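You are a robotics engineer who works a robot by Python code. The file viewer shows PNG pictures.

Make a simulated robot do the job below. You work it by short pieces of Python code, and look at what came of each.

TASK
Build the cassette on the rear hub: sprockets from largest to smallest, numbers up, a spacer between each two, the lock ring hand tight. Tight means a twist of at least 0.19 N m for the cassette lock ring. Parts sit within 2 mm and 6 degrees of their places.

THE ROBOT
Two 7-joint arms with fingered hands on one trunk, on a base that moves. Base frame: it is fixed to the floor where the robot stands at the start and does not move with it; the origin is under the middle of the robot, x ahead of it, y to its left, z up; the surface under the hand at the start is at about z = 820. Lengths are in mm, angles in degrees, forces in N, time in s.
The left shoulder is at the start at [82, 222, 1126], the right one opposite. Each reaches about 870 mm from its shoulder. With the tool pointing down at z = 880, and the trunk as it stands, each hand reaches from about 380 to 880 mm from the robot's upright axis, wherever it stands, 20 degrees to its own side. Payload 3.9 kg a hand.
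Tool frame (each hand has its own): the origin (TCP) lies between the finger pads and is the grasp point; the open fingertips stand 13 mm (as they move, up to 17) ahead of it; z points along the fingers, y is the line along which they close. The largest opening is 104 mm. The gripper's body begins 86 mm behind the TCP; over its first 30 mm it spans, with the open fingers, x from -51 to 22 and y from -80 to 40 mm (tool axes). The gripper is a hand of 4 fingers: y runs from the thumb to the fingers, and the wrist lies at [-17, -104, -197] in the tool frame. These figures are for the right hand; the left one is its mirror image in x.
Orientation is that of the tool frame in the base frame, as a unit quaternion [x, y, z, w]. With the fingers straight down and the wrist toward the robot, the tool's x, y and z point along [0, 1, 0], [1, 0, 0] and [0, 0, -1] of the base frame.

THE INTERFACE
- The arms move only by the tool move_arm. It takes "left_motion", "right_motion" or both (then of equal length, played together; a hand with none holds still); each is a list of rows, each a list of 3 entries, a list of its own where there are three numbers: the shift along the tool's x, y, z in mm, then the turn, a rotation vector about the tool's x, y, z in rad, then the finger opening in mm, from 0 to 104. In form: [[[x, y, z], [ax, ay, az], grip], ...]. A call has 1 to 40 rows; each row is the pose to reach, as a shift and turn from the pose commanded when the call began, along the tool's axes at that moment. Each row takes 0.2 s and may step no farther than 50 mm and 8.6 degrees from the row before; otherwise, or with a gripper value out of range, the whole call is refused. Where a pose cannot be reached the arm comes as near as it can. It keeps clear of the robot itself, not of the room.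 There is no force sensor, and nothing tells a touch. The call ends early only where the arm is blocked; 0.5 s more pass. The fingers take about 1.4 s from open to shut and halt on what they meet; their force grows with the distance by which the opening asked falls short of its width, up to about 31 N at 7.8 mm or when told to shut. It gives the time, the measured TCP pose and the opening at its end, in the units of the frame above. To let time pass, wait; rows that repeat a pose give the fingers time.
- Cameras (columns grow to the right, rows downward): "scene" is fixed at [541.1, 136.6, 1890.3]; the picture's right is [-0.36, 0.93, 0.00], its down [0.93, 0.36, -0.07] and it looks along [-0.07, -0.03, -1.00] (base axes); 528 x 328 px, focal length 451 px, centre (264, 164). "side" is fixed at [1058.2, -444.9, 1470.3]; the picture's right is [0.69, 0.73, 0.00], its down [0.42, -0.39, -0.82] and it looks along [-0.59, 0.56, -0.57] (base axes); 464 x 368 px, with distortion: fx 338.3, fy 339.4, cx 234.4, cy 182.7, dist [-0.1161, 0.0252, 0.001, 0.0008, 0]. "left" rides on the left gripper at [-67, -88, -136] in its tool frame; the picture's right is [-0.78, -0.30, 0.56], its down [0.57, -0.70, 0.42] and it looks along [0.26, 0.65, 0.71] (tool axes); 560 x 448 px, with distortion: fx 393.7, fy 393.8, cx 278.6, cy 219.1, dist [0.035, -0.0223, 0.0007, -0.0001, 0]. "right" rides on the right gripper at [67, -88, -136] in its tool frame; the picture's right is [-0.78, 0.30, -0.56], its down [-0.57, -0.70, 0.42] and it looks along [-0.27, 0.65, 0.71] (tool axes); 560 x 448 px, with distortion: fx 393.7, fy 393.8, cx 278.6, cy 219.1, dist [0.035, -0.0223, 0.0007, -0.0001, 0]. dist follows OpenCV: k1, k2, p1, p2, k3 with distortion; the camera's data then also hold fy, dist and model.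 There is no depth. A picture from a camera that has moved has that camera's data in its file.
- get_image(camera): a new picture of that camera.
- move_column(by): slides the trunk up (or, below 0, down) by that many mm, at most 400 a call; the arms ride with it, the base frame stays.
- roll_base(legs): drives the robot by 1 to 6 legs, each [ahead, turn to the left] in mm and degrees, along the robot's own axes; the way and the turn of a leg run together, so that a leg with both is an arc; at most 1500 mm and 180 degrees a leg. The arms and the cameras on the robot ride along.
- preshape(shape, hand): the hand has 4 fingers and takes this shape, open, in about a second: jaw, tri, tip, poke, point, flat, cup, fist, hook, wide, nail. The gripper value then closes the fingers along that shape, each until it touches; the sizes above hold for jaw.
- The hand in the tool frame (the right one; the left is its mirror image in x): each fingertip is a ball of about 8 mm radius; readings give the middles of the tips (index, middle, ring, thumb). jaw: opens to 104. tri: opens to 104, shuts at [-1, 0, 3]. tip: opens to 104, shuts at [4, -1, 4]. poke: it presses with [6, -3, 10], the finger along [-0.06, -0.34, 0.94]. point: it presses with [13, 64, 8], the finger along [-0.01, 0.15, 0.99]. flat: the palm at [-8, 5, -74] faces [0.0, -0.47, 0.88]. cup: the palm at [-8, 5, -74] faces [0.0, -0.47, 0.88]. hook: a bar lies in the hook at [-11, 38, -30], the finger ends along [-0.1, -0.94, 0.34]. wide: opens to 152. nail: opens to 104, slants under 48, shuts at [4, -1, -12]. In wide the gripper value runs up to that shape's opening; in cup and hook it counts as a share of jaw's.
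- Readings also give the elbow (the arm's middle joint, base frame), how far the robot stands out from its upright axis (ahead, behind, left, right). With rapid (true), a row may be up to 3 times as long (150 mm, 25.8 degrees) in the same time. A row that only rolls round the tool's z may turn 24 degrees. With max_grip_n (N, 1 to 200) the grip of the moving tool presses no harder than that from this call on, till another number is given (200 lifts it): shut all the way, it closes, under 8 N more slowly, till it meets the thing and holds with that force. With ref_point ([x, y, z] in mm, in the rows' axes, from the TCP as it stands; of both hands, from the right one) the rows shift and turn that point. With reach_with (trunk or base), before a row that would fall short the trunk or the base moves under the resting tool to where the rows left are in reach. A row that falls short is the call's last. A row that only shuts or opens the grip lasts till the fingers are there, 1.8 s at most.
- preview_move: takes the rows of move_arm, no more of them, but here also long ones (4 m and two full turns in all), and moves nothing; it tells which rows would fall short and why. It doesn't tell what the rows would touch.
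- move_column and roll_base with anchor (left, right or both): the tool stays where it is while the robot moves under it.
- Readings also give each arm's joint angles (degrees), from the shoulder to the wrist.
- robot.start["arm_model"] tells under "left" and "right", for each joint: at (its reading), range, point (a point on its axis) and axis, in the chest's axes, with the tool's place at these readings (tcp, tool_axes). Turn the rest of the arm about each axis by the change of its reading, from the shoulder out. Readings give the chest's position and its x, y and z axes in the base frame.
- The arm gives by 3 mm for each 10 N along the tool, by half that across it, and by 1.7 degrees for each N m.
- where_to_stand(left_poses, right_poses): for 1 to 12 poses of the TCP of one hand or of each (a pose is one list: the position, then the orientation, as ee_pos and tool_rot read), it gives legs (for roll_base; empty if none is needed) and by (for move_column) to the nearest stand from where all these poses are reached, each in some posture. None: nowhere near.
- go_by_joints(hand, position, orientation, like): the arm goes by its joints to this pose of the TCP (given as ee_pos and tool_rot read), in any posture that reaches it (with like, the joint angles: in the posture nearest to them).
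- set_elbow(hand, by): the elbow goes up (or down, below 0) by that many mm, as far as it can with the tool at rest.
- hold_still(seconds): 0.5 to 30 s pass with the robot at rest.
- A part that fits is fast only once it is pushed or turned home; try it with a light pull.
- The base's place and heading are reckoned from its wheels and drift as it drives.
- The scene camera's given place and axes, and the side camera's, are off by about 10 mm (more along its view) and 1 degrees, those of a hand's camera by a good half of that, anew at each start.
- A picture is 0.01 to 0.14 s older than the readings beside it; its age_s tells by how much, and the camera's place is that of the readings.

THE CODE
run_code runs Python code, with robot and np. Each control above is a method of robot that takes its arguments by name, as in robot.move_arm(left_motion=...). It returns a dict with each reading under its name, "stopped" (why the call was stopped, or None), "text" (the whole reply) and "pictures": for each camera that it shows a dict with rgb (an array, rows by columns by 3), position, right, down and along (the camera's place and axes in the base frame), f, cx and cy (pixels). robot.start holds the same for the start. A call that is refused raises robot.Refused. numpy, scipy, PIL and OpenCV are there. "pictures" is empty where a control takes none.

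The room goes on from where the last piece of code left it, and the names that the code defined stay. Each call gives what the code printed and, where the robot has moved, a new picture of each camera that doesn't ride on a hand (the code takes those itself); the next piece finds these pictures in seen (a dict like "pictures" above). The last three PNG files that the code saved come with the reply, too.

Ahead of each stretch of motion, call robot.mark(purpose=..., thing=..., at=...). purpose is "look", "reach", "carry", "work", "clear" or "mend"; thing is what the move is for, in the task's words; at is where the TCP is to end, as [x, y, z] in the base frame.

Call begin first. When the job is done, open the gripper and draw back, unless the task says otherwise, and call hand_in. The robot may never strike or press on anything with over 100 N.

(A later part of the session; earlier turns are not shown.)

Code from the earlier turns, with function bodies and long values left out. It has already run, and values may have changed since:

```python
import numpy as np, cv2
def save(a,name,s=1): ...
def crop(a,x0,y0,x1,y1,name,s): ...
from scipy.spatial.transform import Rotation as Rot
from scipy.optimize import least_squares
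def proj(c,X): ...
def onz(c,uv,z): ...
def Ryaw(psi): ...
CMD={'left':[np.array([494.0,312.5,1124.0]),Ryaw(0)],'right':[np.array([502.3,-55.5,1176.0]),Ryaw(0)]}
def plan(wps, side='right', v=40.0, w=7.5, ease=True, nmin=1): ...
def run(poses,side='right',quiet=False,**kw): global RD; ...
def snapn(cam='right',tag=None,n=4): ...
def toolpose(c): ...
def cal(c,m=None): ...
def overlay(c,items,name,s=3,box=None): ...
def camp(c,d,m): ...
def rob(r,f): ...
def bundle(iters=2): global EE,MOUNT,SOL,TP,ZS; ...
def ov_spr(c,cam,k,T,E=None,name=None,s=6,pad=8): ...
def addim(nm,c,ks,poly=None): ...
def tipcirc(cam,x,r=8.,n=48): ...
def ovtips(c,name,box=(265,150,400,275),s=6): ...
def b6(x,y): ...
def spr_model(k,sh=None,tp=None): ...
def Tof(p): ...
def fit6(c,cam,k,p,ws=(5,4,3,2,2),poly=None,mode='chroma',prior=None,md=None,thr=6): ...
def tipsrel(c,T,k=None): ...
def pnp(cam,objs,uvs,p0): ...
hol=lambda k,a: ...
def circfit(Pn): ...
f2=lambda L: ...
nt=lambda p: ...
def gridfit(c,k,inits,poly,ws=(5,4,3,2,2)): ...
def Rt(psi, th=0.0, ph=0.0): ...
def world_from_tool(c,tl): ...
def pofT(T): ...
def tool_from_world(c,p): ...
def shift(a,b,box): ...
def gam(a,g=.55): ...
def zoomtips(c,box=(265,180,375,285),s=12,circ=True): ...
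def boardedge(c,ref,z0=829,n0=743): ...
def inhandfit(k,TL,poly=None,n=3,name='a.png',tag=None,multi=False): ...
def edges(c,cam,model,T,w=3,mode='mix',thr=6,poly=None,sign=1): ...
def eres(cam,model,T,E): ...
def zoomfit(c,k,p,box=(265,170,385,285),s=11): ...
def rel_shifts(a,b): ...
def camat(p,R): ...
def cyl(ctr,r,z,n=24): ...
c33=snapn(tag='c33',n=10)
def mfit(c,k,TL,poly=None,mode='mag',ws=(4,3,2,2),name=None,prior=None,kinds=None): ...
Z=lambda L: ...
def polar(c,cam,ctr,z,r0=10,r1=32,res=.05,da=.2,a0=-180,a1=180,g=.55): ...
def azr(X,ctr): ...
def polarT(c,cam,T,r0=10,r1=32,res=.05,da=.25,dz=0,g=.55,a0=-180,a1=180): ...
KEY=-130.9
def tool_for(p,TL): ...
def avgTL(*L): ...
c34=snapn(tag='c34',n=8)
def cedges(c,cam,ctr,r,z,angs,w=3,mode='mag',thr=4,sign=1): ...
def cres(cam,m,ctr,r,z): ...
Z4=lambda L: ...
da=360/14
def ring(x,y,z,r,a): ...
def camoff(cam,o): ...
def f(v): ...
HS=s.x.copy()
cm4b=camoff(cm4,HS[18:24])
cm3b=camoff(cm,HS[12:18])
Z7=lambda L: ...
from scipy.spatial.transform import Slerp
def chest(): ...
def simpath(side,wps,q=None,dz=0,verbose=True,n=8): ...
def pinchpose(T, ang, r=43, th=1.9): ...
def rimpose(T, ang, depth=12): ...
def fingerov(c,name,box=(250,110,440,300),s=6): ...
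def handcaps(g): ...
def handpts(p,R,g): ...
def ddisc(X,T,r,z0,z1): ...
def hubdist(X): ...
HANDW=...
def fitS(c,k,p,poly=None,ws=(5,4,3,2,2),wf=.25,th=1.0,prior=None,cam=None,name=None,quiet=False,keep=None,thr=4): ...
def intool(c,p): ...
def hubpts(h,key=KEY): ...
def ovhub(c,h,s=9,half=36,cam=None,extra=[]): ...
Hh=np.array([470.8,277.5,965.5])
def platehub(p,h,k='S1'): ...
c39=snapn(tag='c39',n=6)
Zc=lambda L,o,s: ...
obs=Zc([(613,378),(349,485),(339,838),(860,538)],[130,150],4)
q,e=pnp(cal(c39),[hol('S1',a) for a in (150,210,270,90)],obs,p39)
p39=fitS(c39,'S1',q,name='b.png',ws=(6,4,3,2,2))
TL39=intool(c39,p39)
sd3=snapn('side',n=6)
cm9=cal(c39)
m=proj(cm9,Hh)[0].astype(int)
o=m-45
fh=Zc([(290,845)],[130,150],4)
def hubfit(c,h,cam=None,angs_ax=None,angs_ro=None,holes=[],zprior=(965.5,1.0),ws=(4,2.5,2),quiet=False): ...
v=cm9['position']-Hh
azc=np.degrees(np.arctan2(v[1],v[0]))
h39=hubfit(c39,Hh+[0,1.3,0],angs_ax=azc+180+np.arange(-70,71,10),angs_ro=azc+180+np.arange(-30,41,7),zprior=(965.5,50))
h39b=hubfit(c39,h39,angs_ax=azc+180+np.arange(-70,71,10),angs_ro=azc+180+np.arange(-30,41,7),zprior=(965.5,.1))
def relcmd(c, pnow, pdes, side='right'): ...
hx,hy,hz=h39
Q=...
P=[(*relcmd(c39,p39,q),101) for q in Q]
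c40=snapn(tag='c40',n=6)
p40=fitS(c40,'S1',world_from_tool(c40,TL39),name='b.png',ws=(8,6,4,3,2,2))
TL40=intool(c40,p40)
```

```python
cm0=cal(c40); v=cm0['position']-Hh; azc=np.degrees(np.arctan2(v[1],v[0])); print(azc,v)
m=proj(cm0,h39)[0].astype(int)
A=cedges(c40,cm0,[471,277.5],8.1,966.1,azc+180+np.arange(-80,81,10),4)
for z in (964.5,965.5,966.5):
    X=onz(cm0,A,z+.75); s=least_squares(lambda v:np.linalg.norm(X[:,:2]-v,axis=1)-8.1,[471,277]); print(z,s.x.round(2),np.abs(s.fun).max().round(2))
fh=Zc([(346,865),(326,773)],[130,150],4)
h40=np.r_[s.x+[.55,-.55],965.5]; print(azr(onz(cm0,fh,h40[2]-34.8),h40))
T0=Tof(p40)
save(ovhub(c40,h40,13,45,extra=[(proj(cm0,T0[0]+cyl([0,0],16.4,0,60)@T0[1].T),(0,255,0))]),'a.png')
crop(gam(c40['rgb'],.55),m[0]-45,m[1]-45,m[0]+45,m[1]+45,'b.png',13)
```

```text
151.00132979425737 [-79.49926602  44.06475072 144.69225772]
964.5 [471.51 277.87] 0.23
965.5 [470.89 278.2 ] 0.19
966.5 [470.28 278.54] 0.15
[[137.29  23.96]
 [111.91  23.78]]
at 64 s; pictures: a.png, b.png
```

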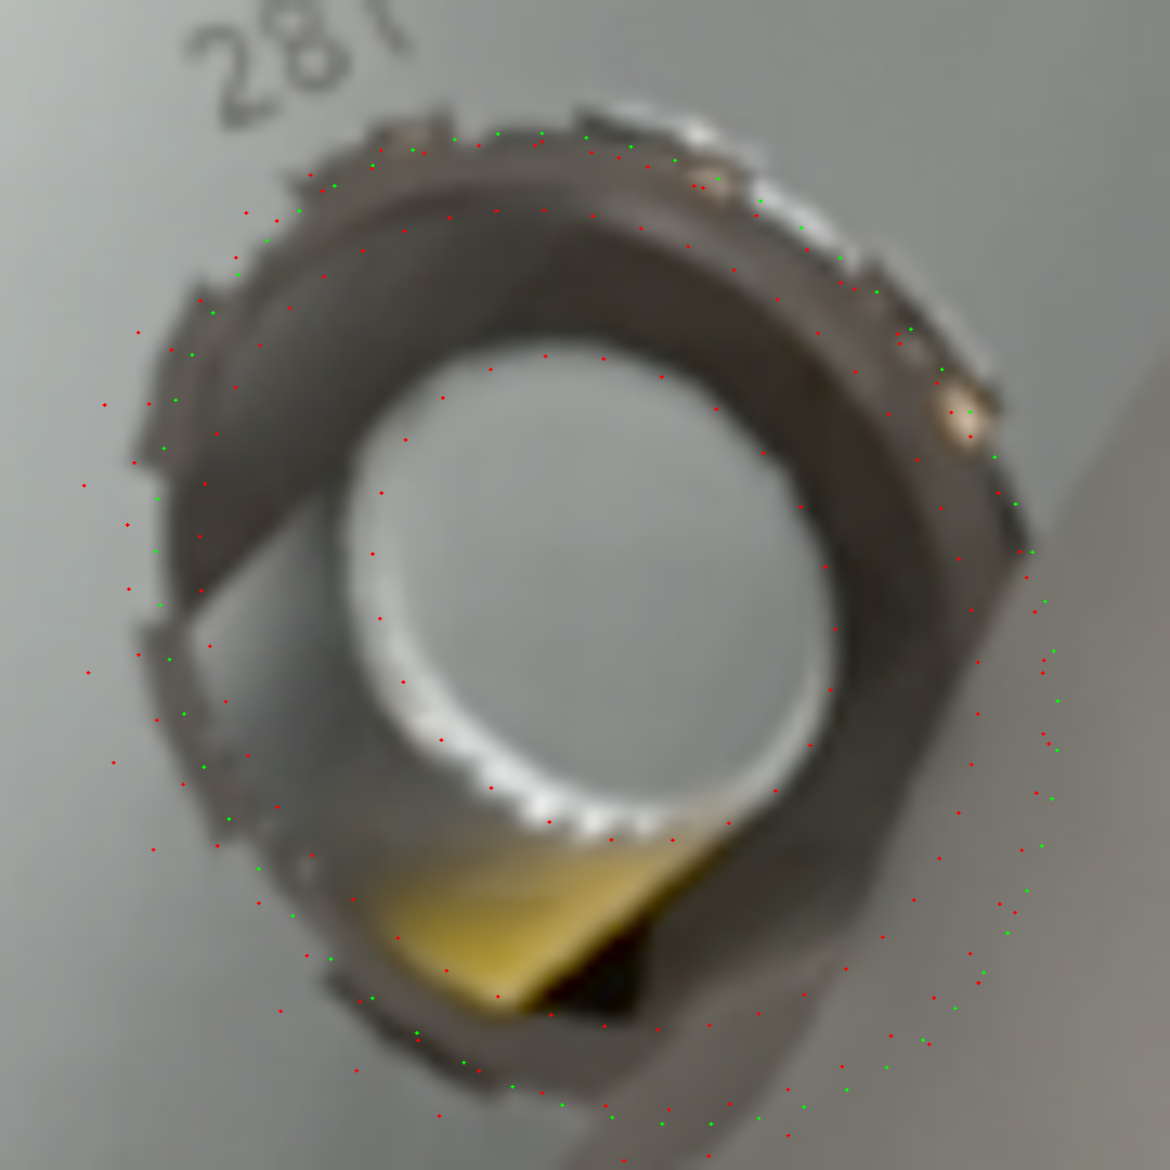

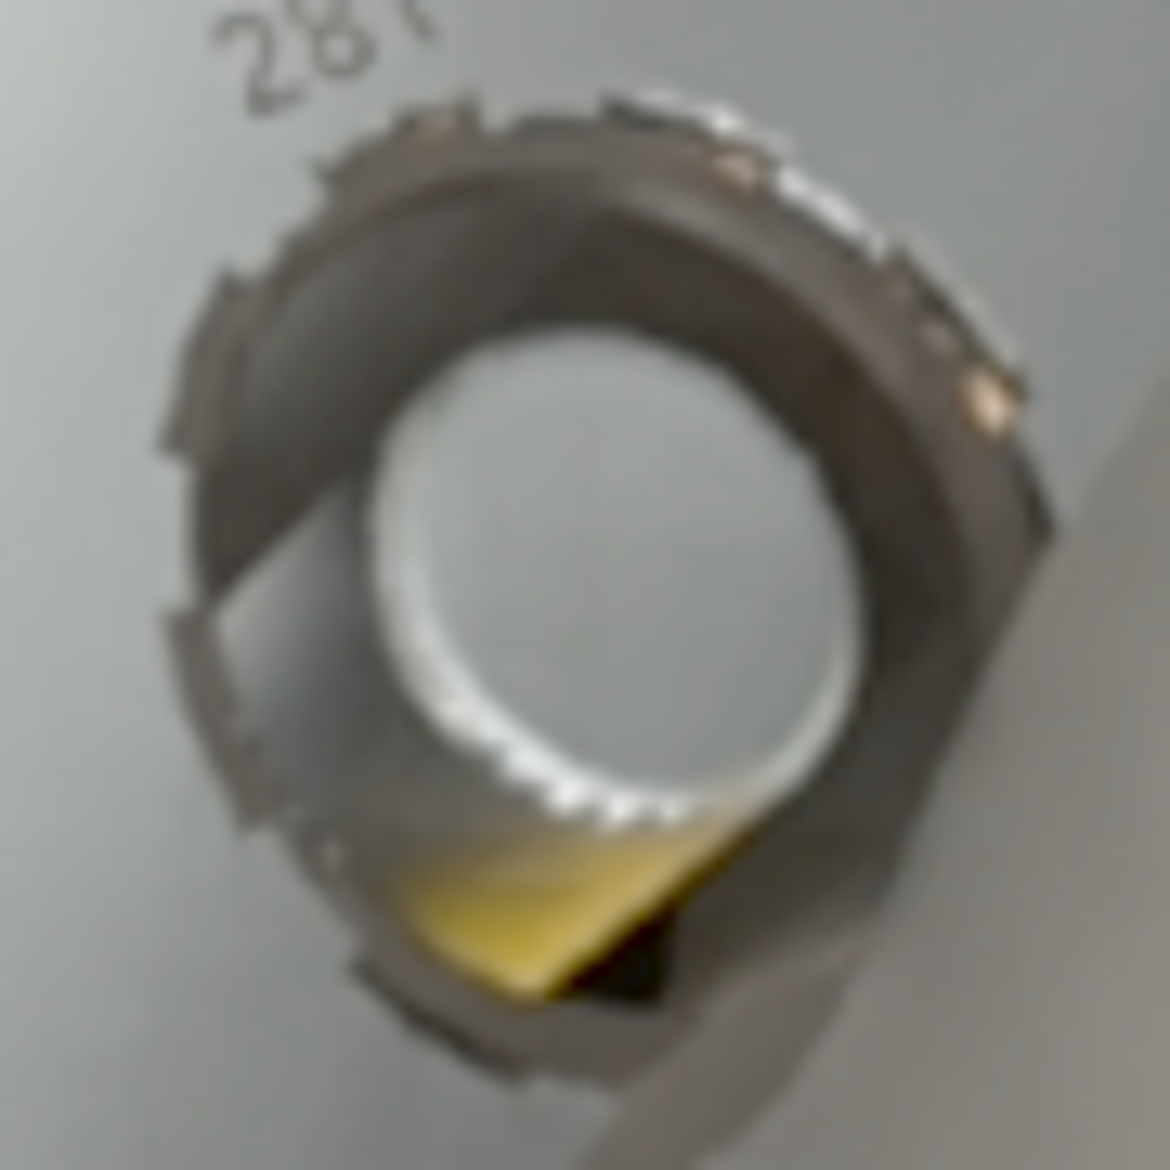

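```python
b=p40.copy()
Q=[b+[.3,1.2,.4,-.5,0,-.1],b+[.5,2.1,0,-1.2,0,-.2],b+[.5,1.9,-1.5,-2,0,-.2],b+[.4,1.6,-3,-2.5,0,-.2]]
run([(*relcmd(c40,p40,q),101) for q in Q])
c41=snapn(tag='c41',n=6); m=[285,318]; crop(gam(c41['rgb'],.55),m[0]-50,m[1]-55,m[0]+50,m[1]+45,'a.png',11)
p41=fitS(c41,'S1',world_from_tool(c41,TL40),name='b.png',ws=(8,6,4,3,2,2)); TL41=intool(c41,p41); tipsrel(c41,Tof(p41))
```

```text
t 64.7 stop None pos [473.1, 282.9, 956.5] d [ 0.1 -0.7 -0.3] yaw -3.6 drot [-0.2   0.11 -0.08] grip 110.9
   tips [[11.4, 61.7, 2.4], [-10.7, 59.0, 3.8], [-33.7, 55.1, 1.1], [-0.1, -65.0, -2.5]] q [112.2, 37.6, -93.7, 100.2, -104.7, 80.0, -58.9] elbow [462.7, -67.7, 1271.3] chest [36.4, 9.0, 1119.4]
S1 [ 472.1   278.57  951.43    6.43   -6.34 -129.61] 26 med 0.42 [0.23 0.09 0.57 0.45 0.43 0.09]
   in tool [-6.12  0.79  4.45] axis [ 3.78 -5.61] az -125.42
   tip r 63.4 ang 141.5 h -2.8 
   tip r 58.2 ang 121.1 h -5.4 
   tip r 60.9 ang 98.5 h -3.8 
   tip r 65.0 ang -59.3 h 13.7 
   in tool [-6.12  0.79  4.45] axis [ 3.78 -5.61] tool [471.62 283.8  956.93]
at 65 s; pictures: scene, side, a.png, b.png
```

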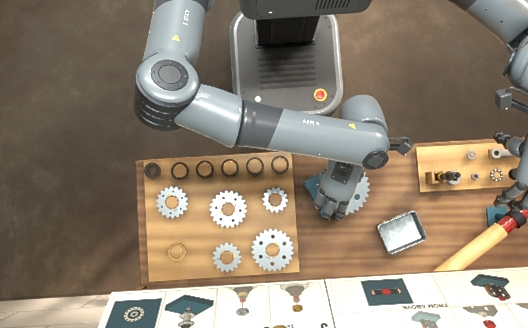

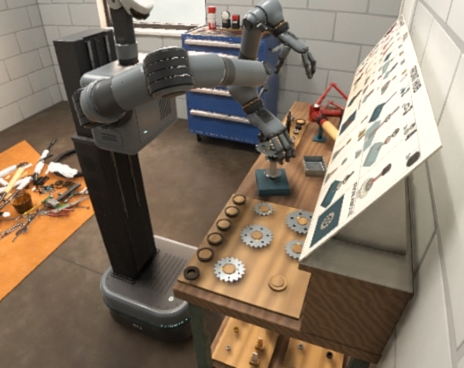

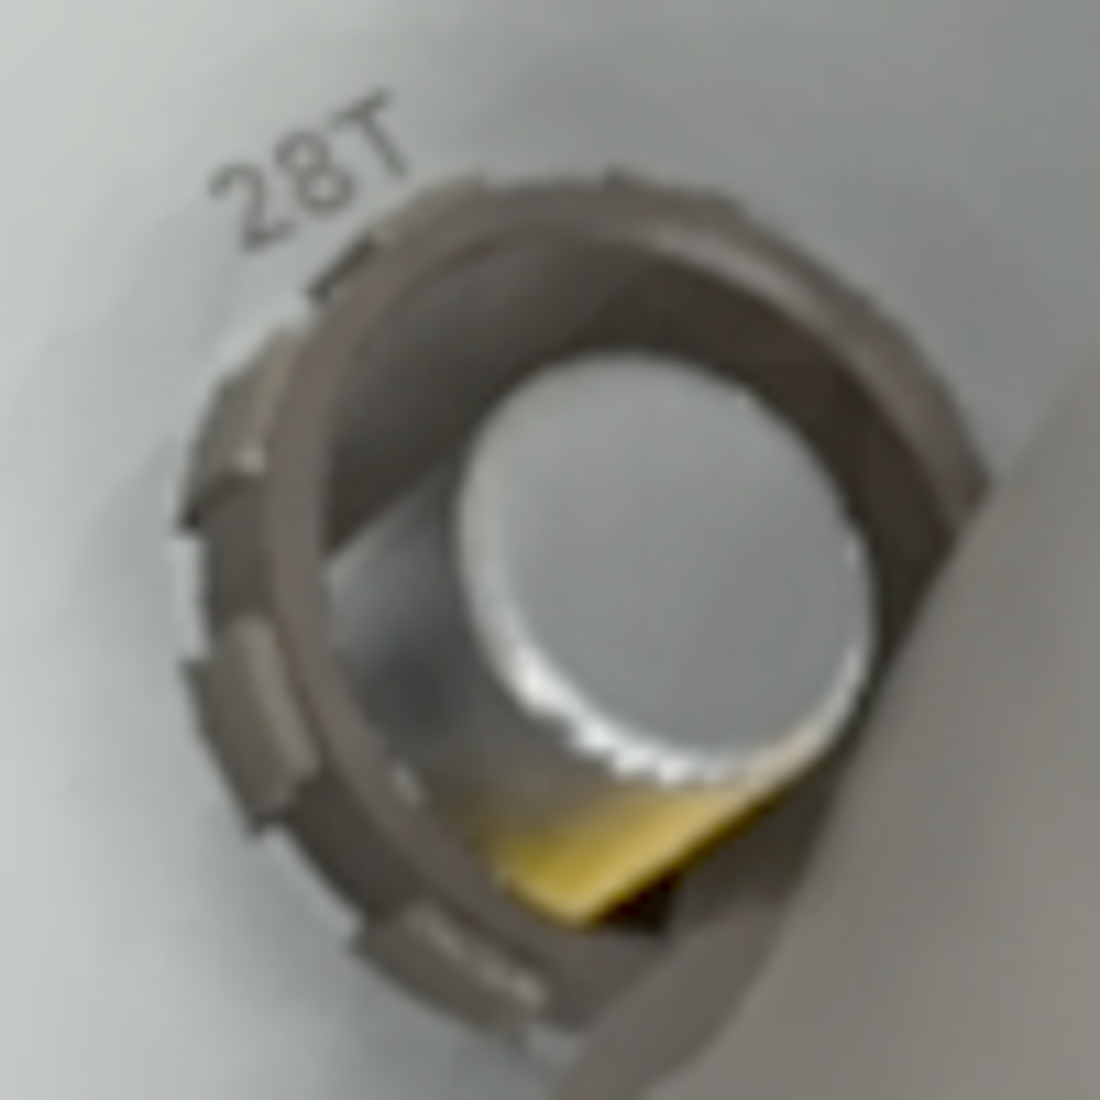

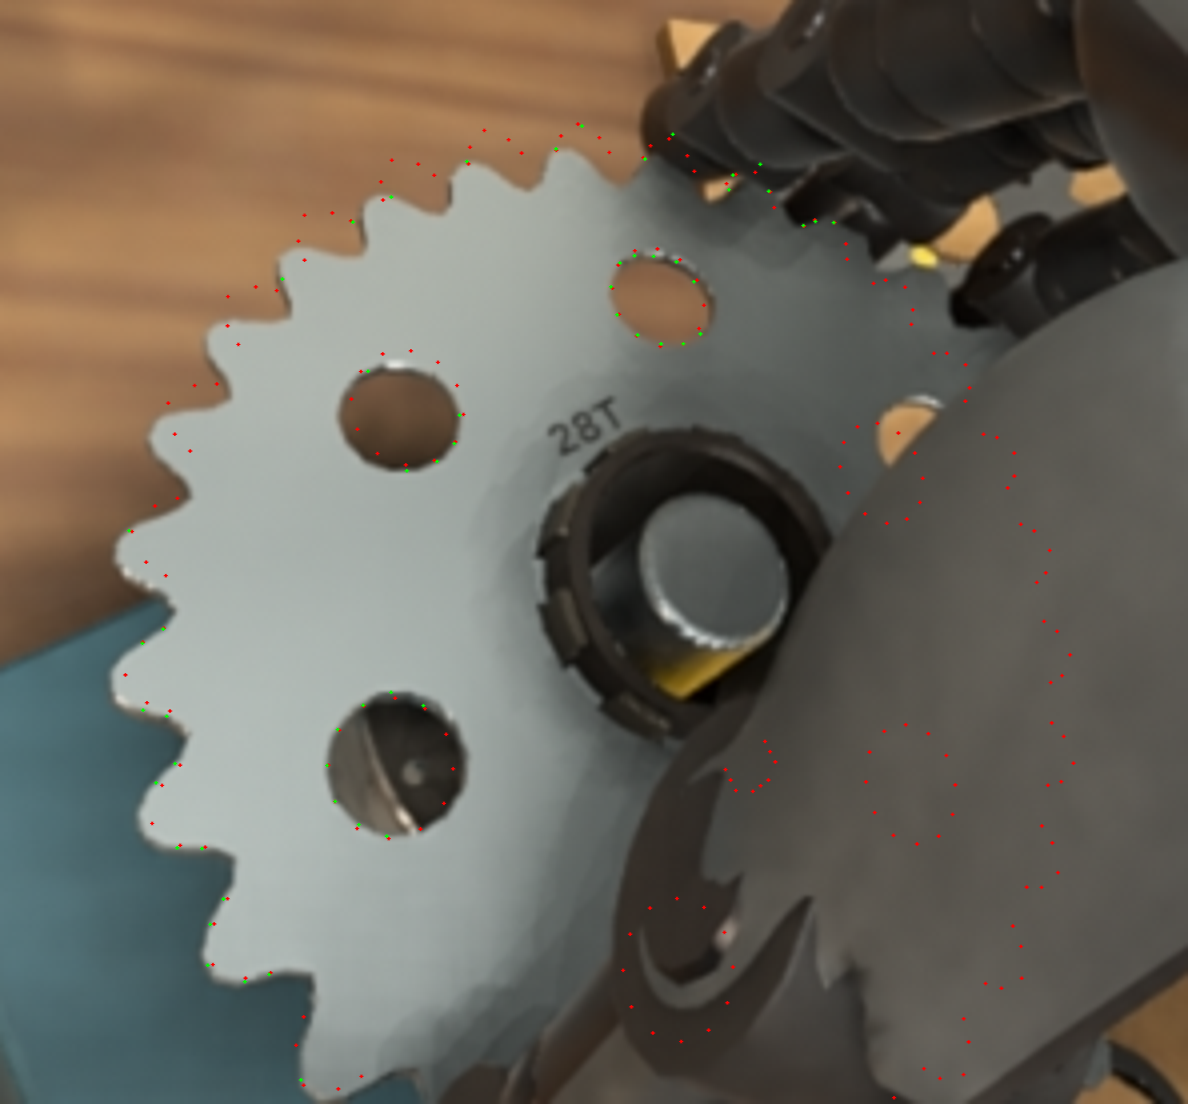

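```python
def fitM(c,k,inits,poly=None,ws=(5,4,3,2,2),name=None,**kw):
    cam=kw.pop('cam',None) or cal(c); best=None; md=spr_model(k); md=(md[0],md[1],md[2],1.0)
    for q in inits:
        try: p=fitS(c,k,q,poly,ws,cam=cam,quiet=True,**kw)
        except Exception: continue
        E=edges(c,cam,md,Tof(p),2,'mag',4,HANDW if poly is None else poly); scv=np.exp(-.5*(eres(cam,md,Tof(p),E)/.5)**2).sum()
        if best is None or scv>best[0]: best=(scv,p)
    print('score %.0f'%best[0],end=' '); return fitS(c,k,best[1],poly,(2,2),cam=cam,name=name,**kw)
p41=fitM(c41,'S1',[[471.5,278.3,z,tx,0,KEY] for z in (961,958) for tx in (0,-4,-8,-12)],name='b.png'); TL41=intool(c41,p41); tipsrel(c41,Tof(p41))
```

```text
score 69 S1 [ 470.1   279.17  960.34   -8.59    0.24 -130.75] 56 med 0.11 [0.11 0.04 0.29 0.16 0.18 0.04]
   in tool [-4.01 -1.2  -4.23] axis [18.88 -0.02] az -128.65
   tip r 65.1 ang 142.0 h -1.2 
   tip r 60.3 ang 123.6 h -9.8 
   tip r 62.1 ang 102.0 h -14.8 
   tip r 63.9 ang -56.8 h -0.3 
   in tool [-4.01 -1.2  -4.23] axis [18.88 -0.02] tool [471.62 283.8  956.93]
at 65 s; pictures: b.png
```

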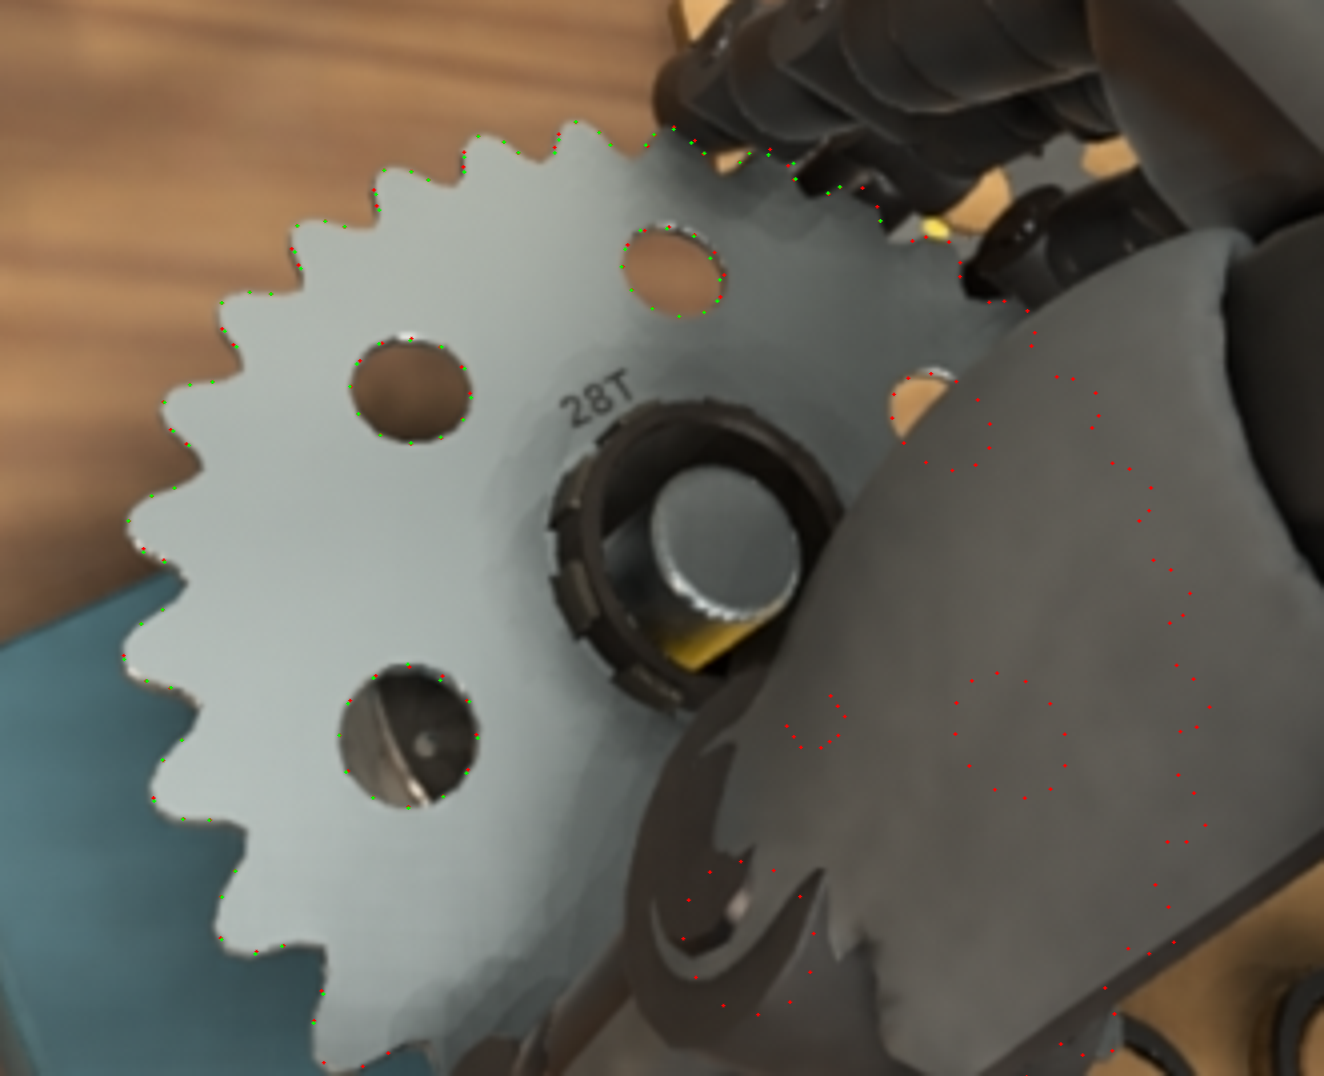

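```python
b=p41.copy()
Q=[b+[0,0,-dz,tx,0,0] for dz,tx in ((2,1.5),(7,2.5),(13,3),(18,3),(21,3))]
run([(*relcmd(c41,p41,q),101) for q in Q])
c42=snapn(tag='c42',n=4)
p42=fitM(c42,'S1',[[471,278.5,z,tx,0,KEY] for z in (939,944,950) for tx in (4,0,-4,-8)],name='b.png'); TL42=intool(c42,p42); tipsrel(c42,Tof(p42))
```

```text
t 66.0 stop None pos [471.5, 283.2, 937.3] d [-1.5 -0.6  1.2] yaw -3.7 drot [-0.1   0.02 -0.15] grip 110.6
   tips [[13.1, 60.5, 2.4], [-10.7, 59.0, 3.8], [-33.7, 55.1, 1.1], [0.7, -64.7, -2.1]] q [110.3, 37.8, -94.8, 102.5, -108.5, 77.2, -54.3] elbow [469.0, -70.4, 1257.6] chest [37.9, 8.3, 1120.7]
score 63 S1 [ 470.54  278.5   940.09   -0.99   -0.59 -131.21] 54 med 0.12 [0.13 0.03 0.31 0.17 0.19 0.04]
   in tool [-3.9  -1.02 -4.  ] axis [14.55 -0.42] az -128.37
   tip r 64.1 ang 143.9 h -2.3 
   tip r 60.1 ang 123.1 h -9.7 
   tip r 62.4 ang 101.3 h -12.9 
   tip r 63.9 ang -56.9 h -0.2 
   in tool [-3.9  -1.02 -4.  ] axis [14.55 -0.42] tool [471.88 283.17 937.14]
at 66 s; pictures: scene, side, b.png
```

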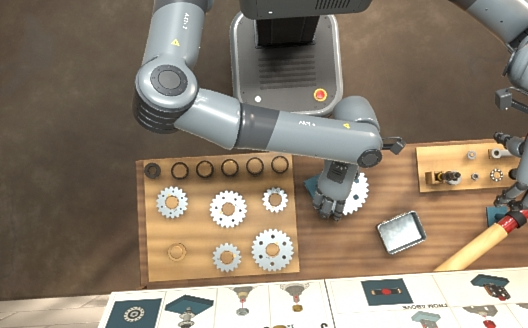

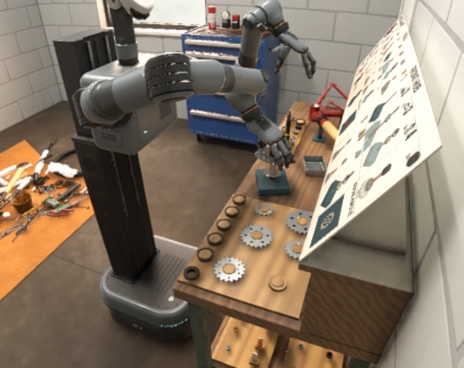

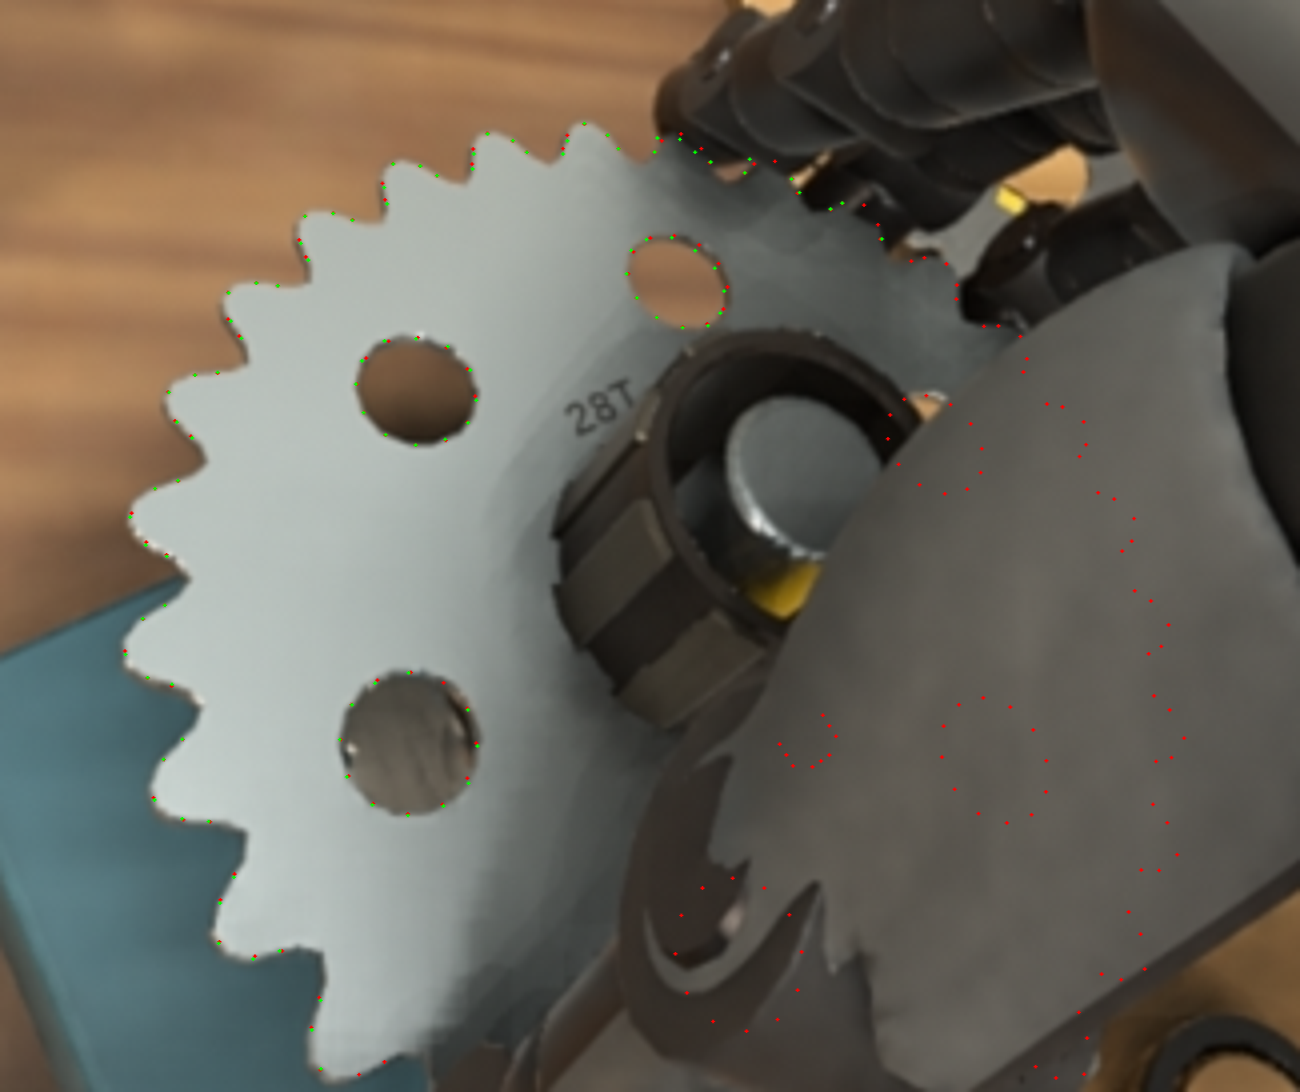

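```python
p0,R0=CMD['right']
robot.mark(purpose="clear",thing="28T sprocket",at=[462,250,995])
run([(p0+[0,0,-2],R0,101),(p0+[0,0,-2],R0,138)],quiet=True)
p1=p0+[0,0,-2]
P=plan([(p1+[0,-1,22],Slerp([0,1],Rot.from_matrix([R0,Ryaw(0)]))(.35).as_matrix(),138),(np.array([469,272,985]),Ryaw(0),130),(np.array([462,250,995]),Ryaw(4),120)],v=22,w=6)
run(P)
c43=snapn(tag='c43',n=8); save(gam(c43['rgb'],.75),'a.png',2)
p43=fitM(c43,'S1',[[471,278.5,z,0,0,KEY] for z in (937,940,943)],name='b.png')
```

```text
t 68.9 stop None pos [461.0, 249.4, 995.0] d [-1.  -0.6  0. ] yaw 4.1 drot [-0.08 -0.08  0.13] grip 124.2
   tips [[12.6, 65.9, -2.4], [-11.0, 67.9, -0.8], [-35.8, 67.0, -4.5], [-0.2, -69.8, -3.4]] q [115.8, 42.0, -91.7, 102.2, -98.1, 85.3, -74.9] elbow [459.9, -88.7, 1290.4] chest [37.9, 8.6, 1120.6]
score 159 S1 [ 470.97  280.13  940.4     0.19   -0.32 -131.17] 119 med 0.10 [0.05 0.03 0.09 0.07 0.07 0.03]
at 69 s; pictures: scene, side, a.png, b.png
```

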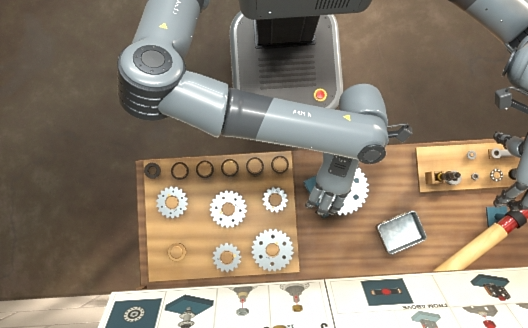

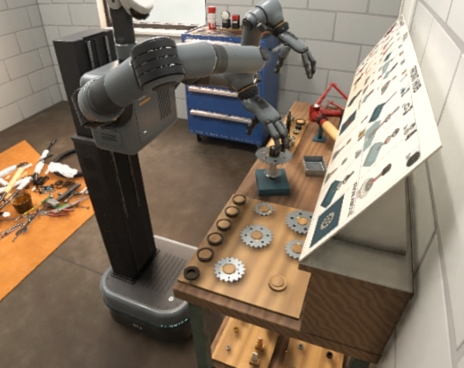

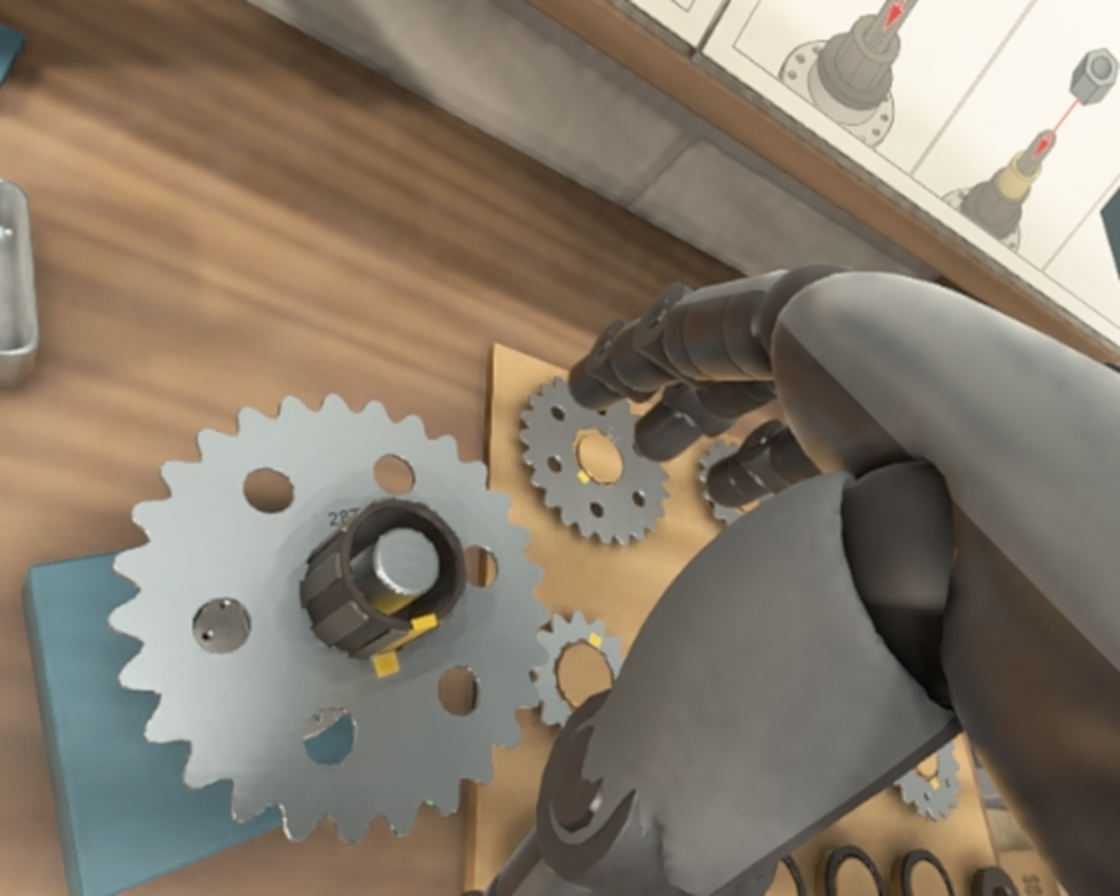

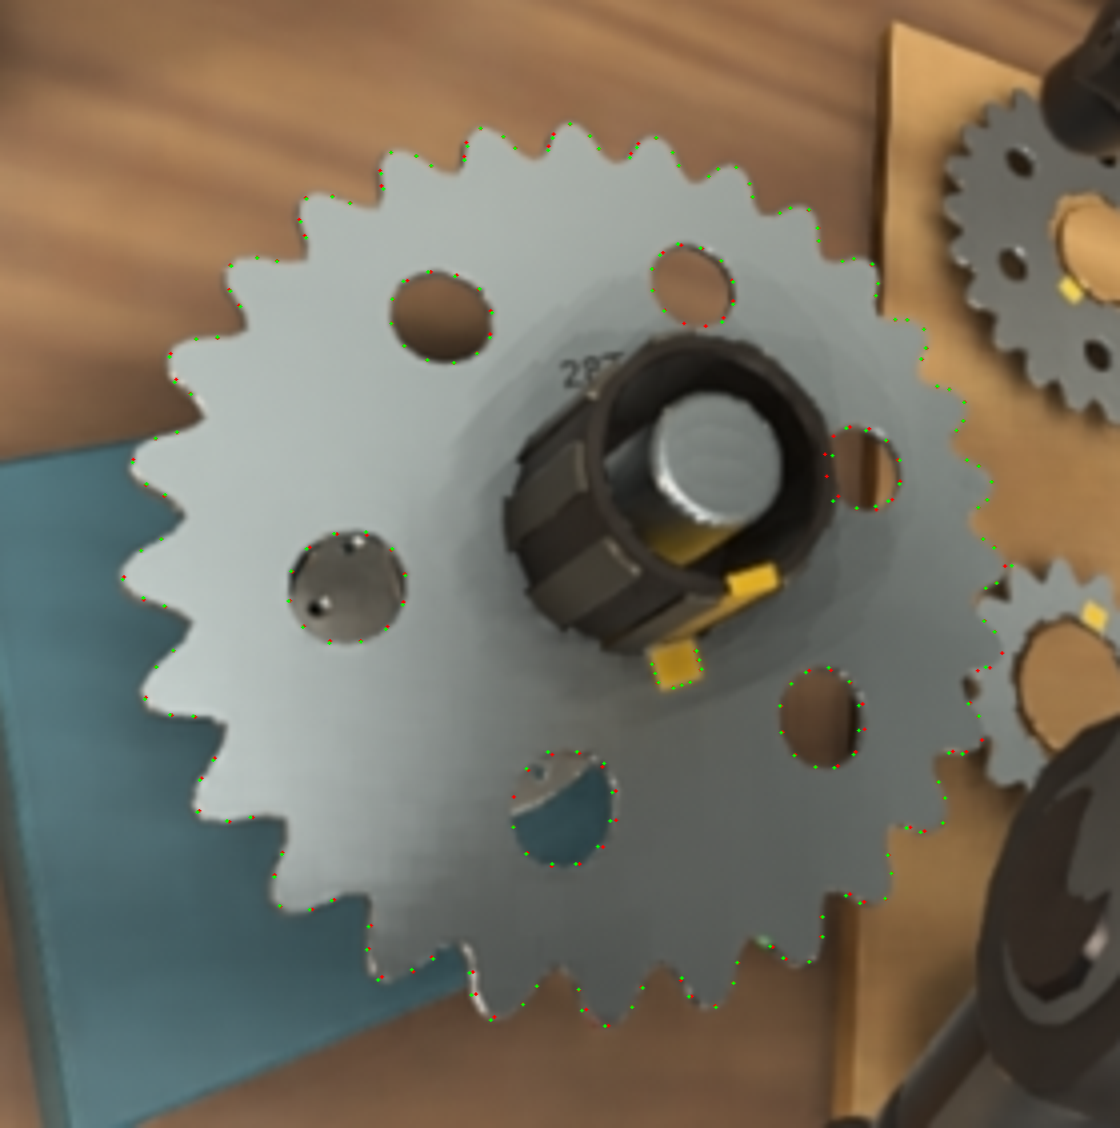

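```python
cm43=cal(c43)
def circ_z(c,cam,ctr,r,z,angs,ws=(4,2.5,2),free_c=False,**kw):
    ctr=np.array(ctr[:2],float)
    for w in ws:
        m=cedges(c,cam,ctr,r,z,angs,w,**kw)
        s=least_squares(lambda v:rob(cres(cam,m,ctr,v[0],v[1])/.1,1),[r,z]); r,z=s.x
    return round(r,2),round(z,2),len(m),np.median(np.abs(cres(cam,m,ctr,r,z))).round(2)
v=cm43['position'][:2]-p43[:2]; azc=np.degrees(np.arctan2(v[1],v[0])); print(azc)
print('axle far+sides',circ_z(c43,cm43,p43,8.2,966,azc+180+np.arange(-100,101,10)))
print('rim inner',circ_z(c43,cm43,p43,13.9,965.5,np.r_[np.arange(-110,205,8)],ws=(2.5,2,2),thr=2))
print('rim outer',circ_z(c43,cm43,p43,16.1,965.5,np.r_[np.arange(-110,205,8)],ws=(2.5,2,2),thr=2))
save(np.vstack([polar(c43,cm43,p43,965.3,6,20,.04,.25),polar(c33,cm3b,HS[:2],HS[7]-27,15,23,.04,.25),polar(c33,cm3b,HS[:2],HS[7]-30,15,23,.04,.25),polar(c34,cm4b,HS[:2],HS[7]-27,15,23,.04,.25),polar(c34,cm4b,HS[:2],HS[7]-30,15,23,.04,.25)]),'a.png')
```

```text
160.70041957734878
axle far+sides (np.float64(8.34), np.float64(965.39), 21, np.float64(0.05))
rim inner (np.float64(13.98), np.float64(964.08), 40, np.float64(0.29))
rim outer (np.float64(16.36), np.float64(964.71), 40, np.float64(0.21))
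at 69 s; pictures: a.png
```

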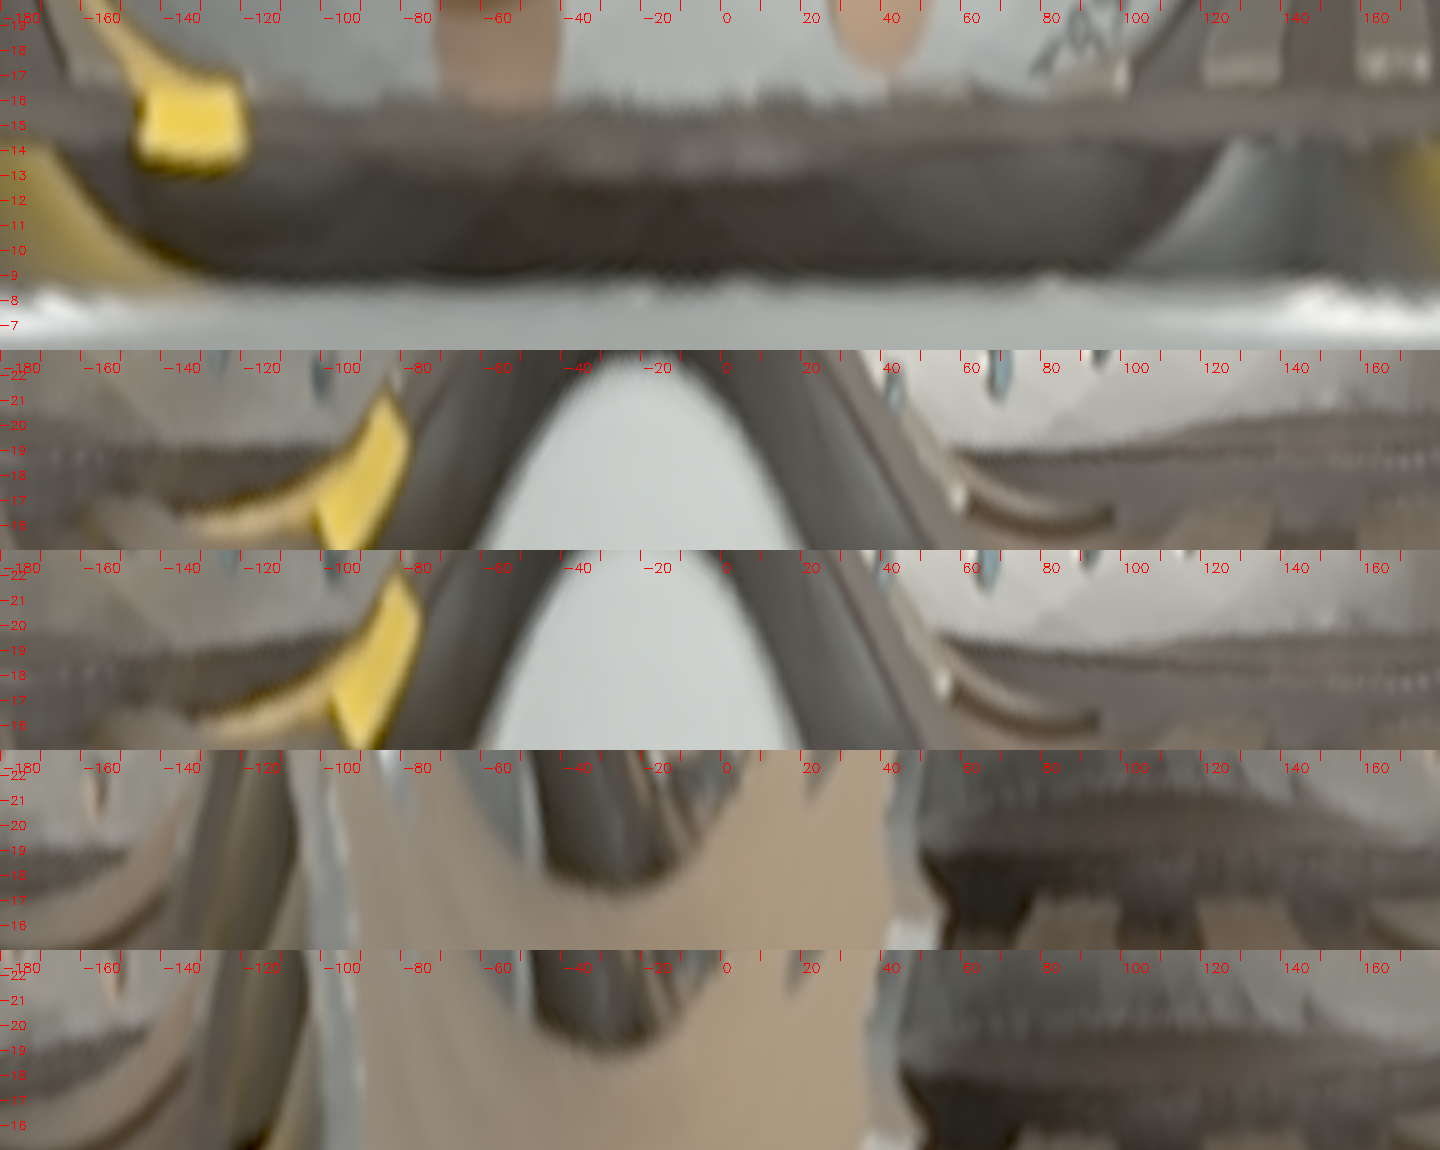

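```python
SP0={'R1':(571,-83),'R2':(545.4,-28.4),'R3':(519.7,26.5),'R4':(494.5,82.2),'R5':(469.1,136.3),'LR':(593.9,-145.2)}
crop(gam(c43['rgb'],.7),360,405,540,448,'a.png',7)
for k,v in SP0.items(): print(k,proj(cm43,[*v,839]).round(0))
sc4=snapn('scene',n=10); crop(sc4['rgb'],138,150,298,186,'b.png',9)
items=[]
for (p,y),col in [(((455,125,880),25),(255,0,0)),(((440,110,875),25),(0,255,0)),(((462,150,900),15),(0,0,255))]:
    c=camat(p,Ryaw(y)); items.append((proj(c,np.vstack([cyl(v,21,839) for v in SP0.values()])),col))
overlay(c43,items,'c.png',2)
```

```text
R1 [[464. 448.]]
R2 [[428. 447.]]
R3 [[385. 446.]]
R4 [[335. 444.]]
R5 [[278. 443.]]
LR [[500. 454.]]
at 69 s; pictures: a.png, b.png, c.png
```

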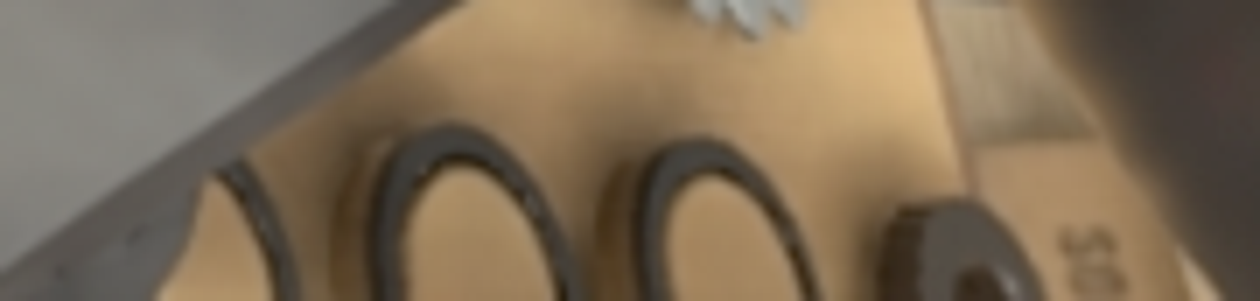

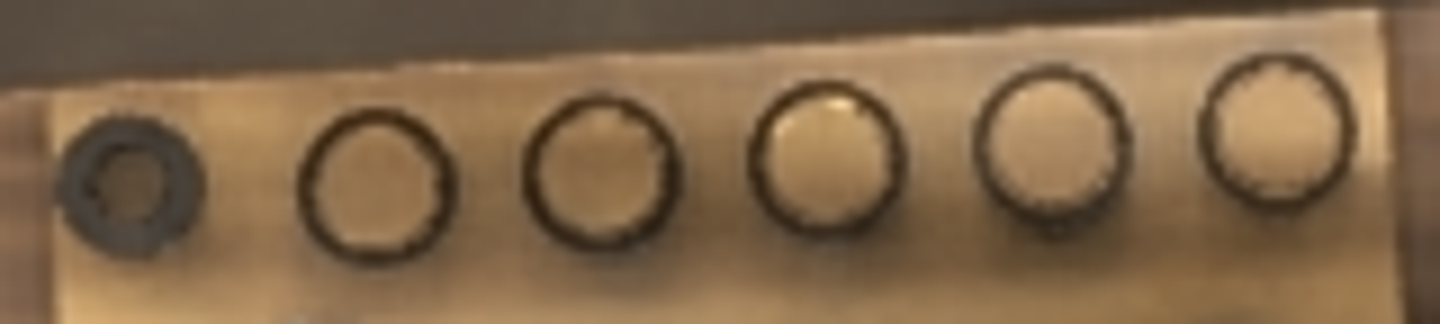

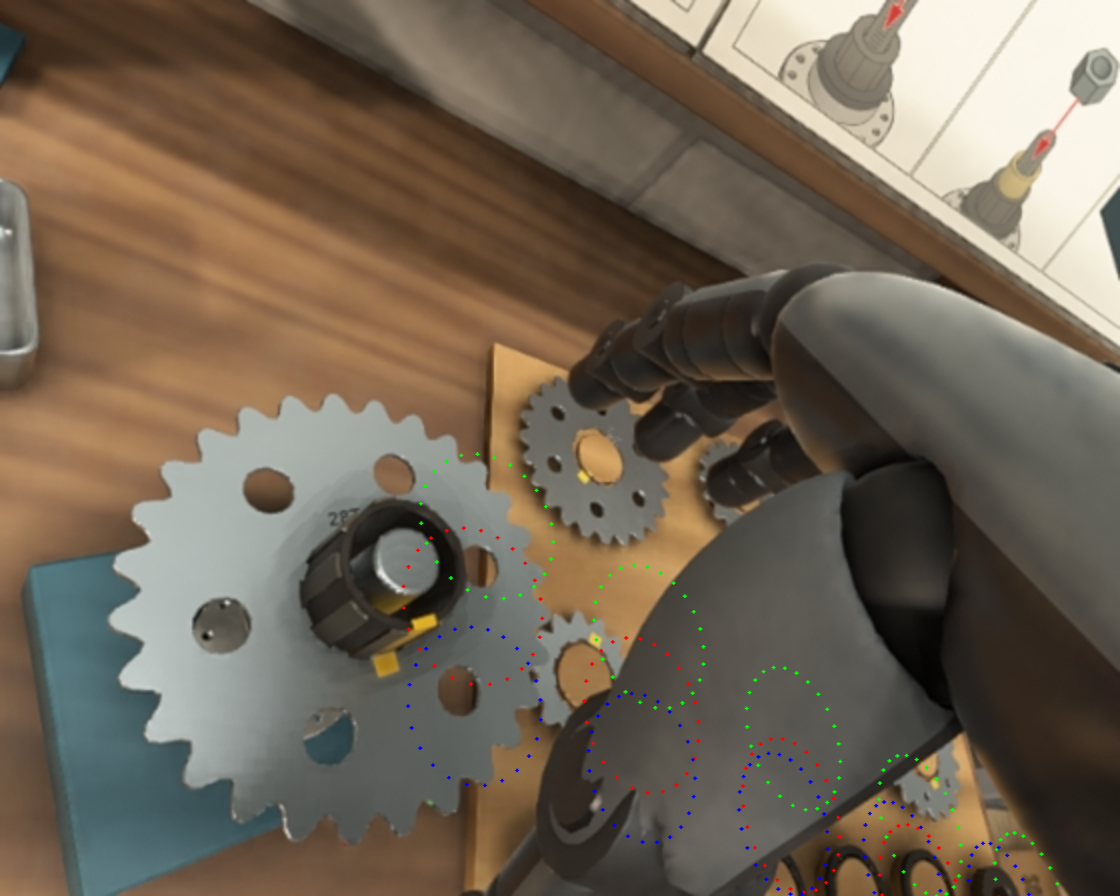

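```python
robot.mark(purpose="reach",thing="spacer",at=[469,136,840])
P=plan([((463,195,975),8,95),((465,145,915),13,62),((466,135,866),15,56)],v=34,w=6); print(len(P))
run(P)
c44=snapn(tag='c44',n=6); save(gam(c44['rgb'],.75),'a.png',2)
```

```text
7
t 70.8 stop None pos [464.9, 133.2, 866.7] d [-1.1 -1.8  0.7] yaw 15.0 drot [-0.    0.   -0.05] grip 57.2
   tips [[9.6, 34.8, 3.9], [-11.0, 36.7, 3.9], [-33.6, 35.6, 0.3], [-0.6, -36.9, 2.9]] q [104.1, 58.1, -103.0, 127.3, -121.0, 72.1, -69.7] elbow [485.9, -175.7, 1247.4] chest [36.8, 8.6, 1121.7]
at 71 s; pictures: scene, side, a.png
```

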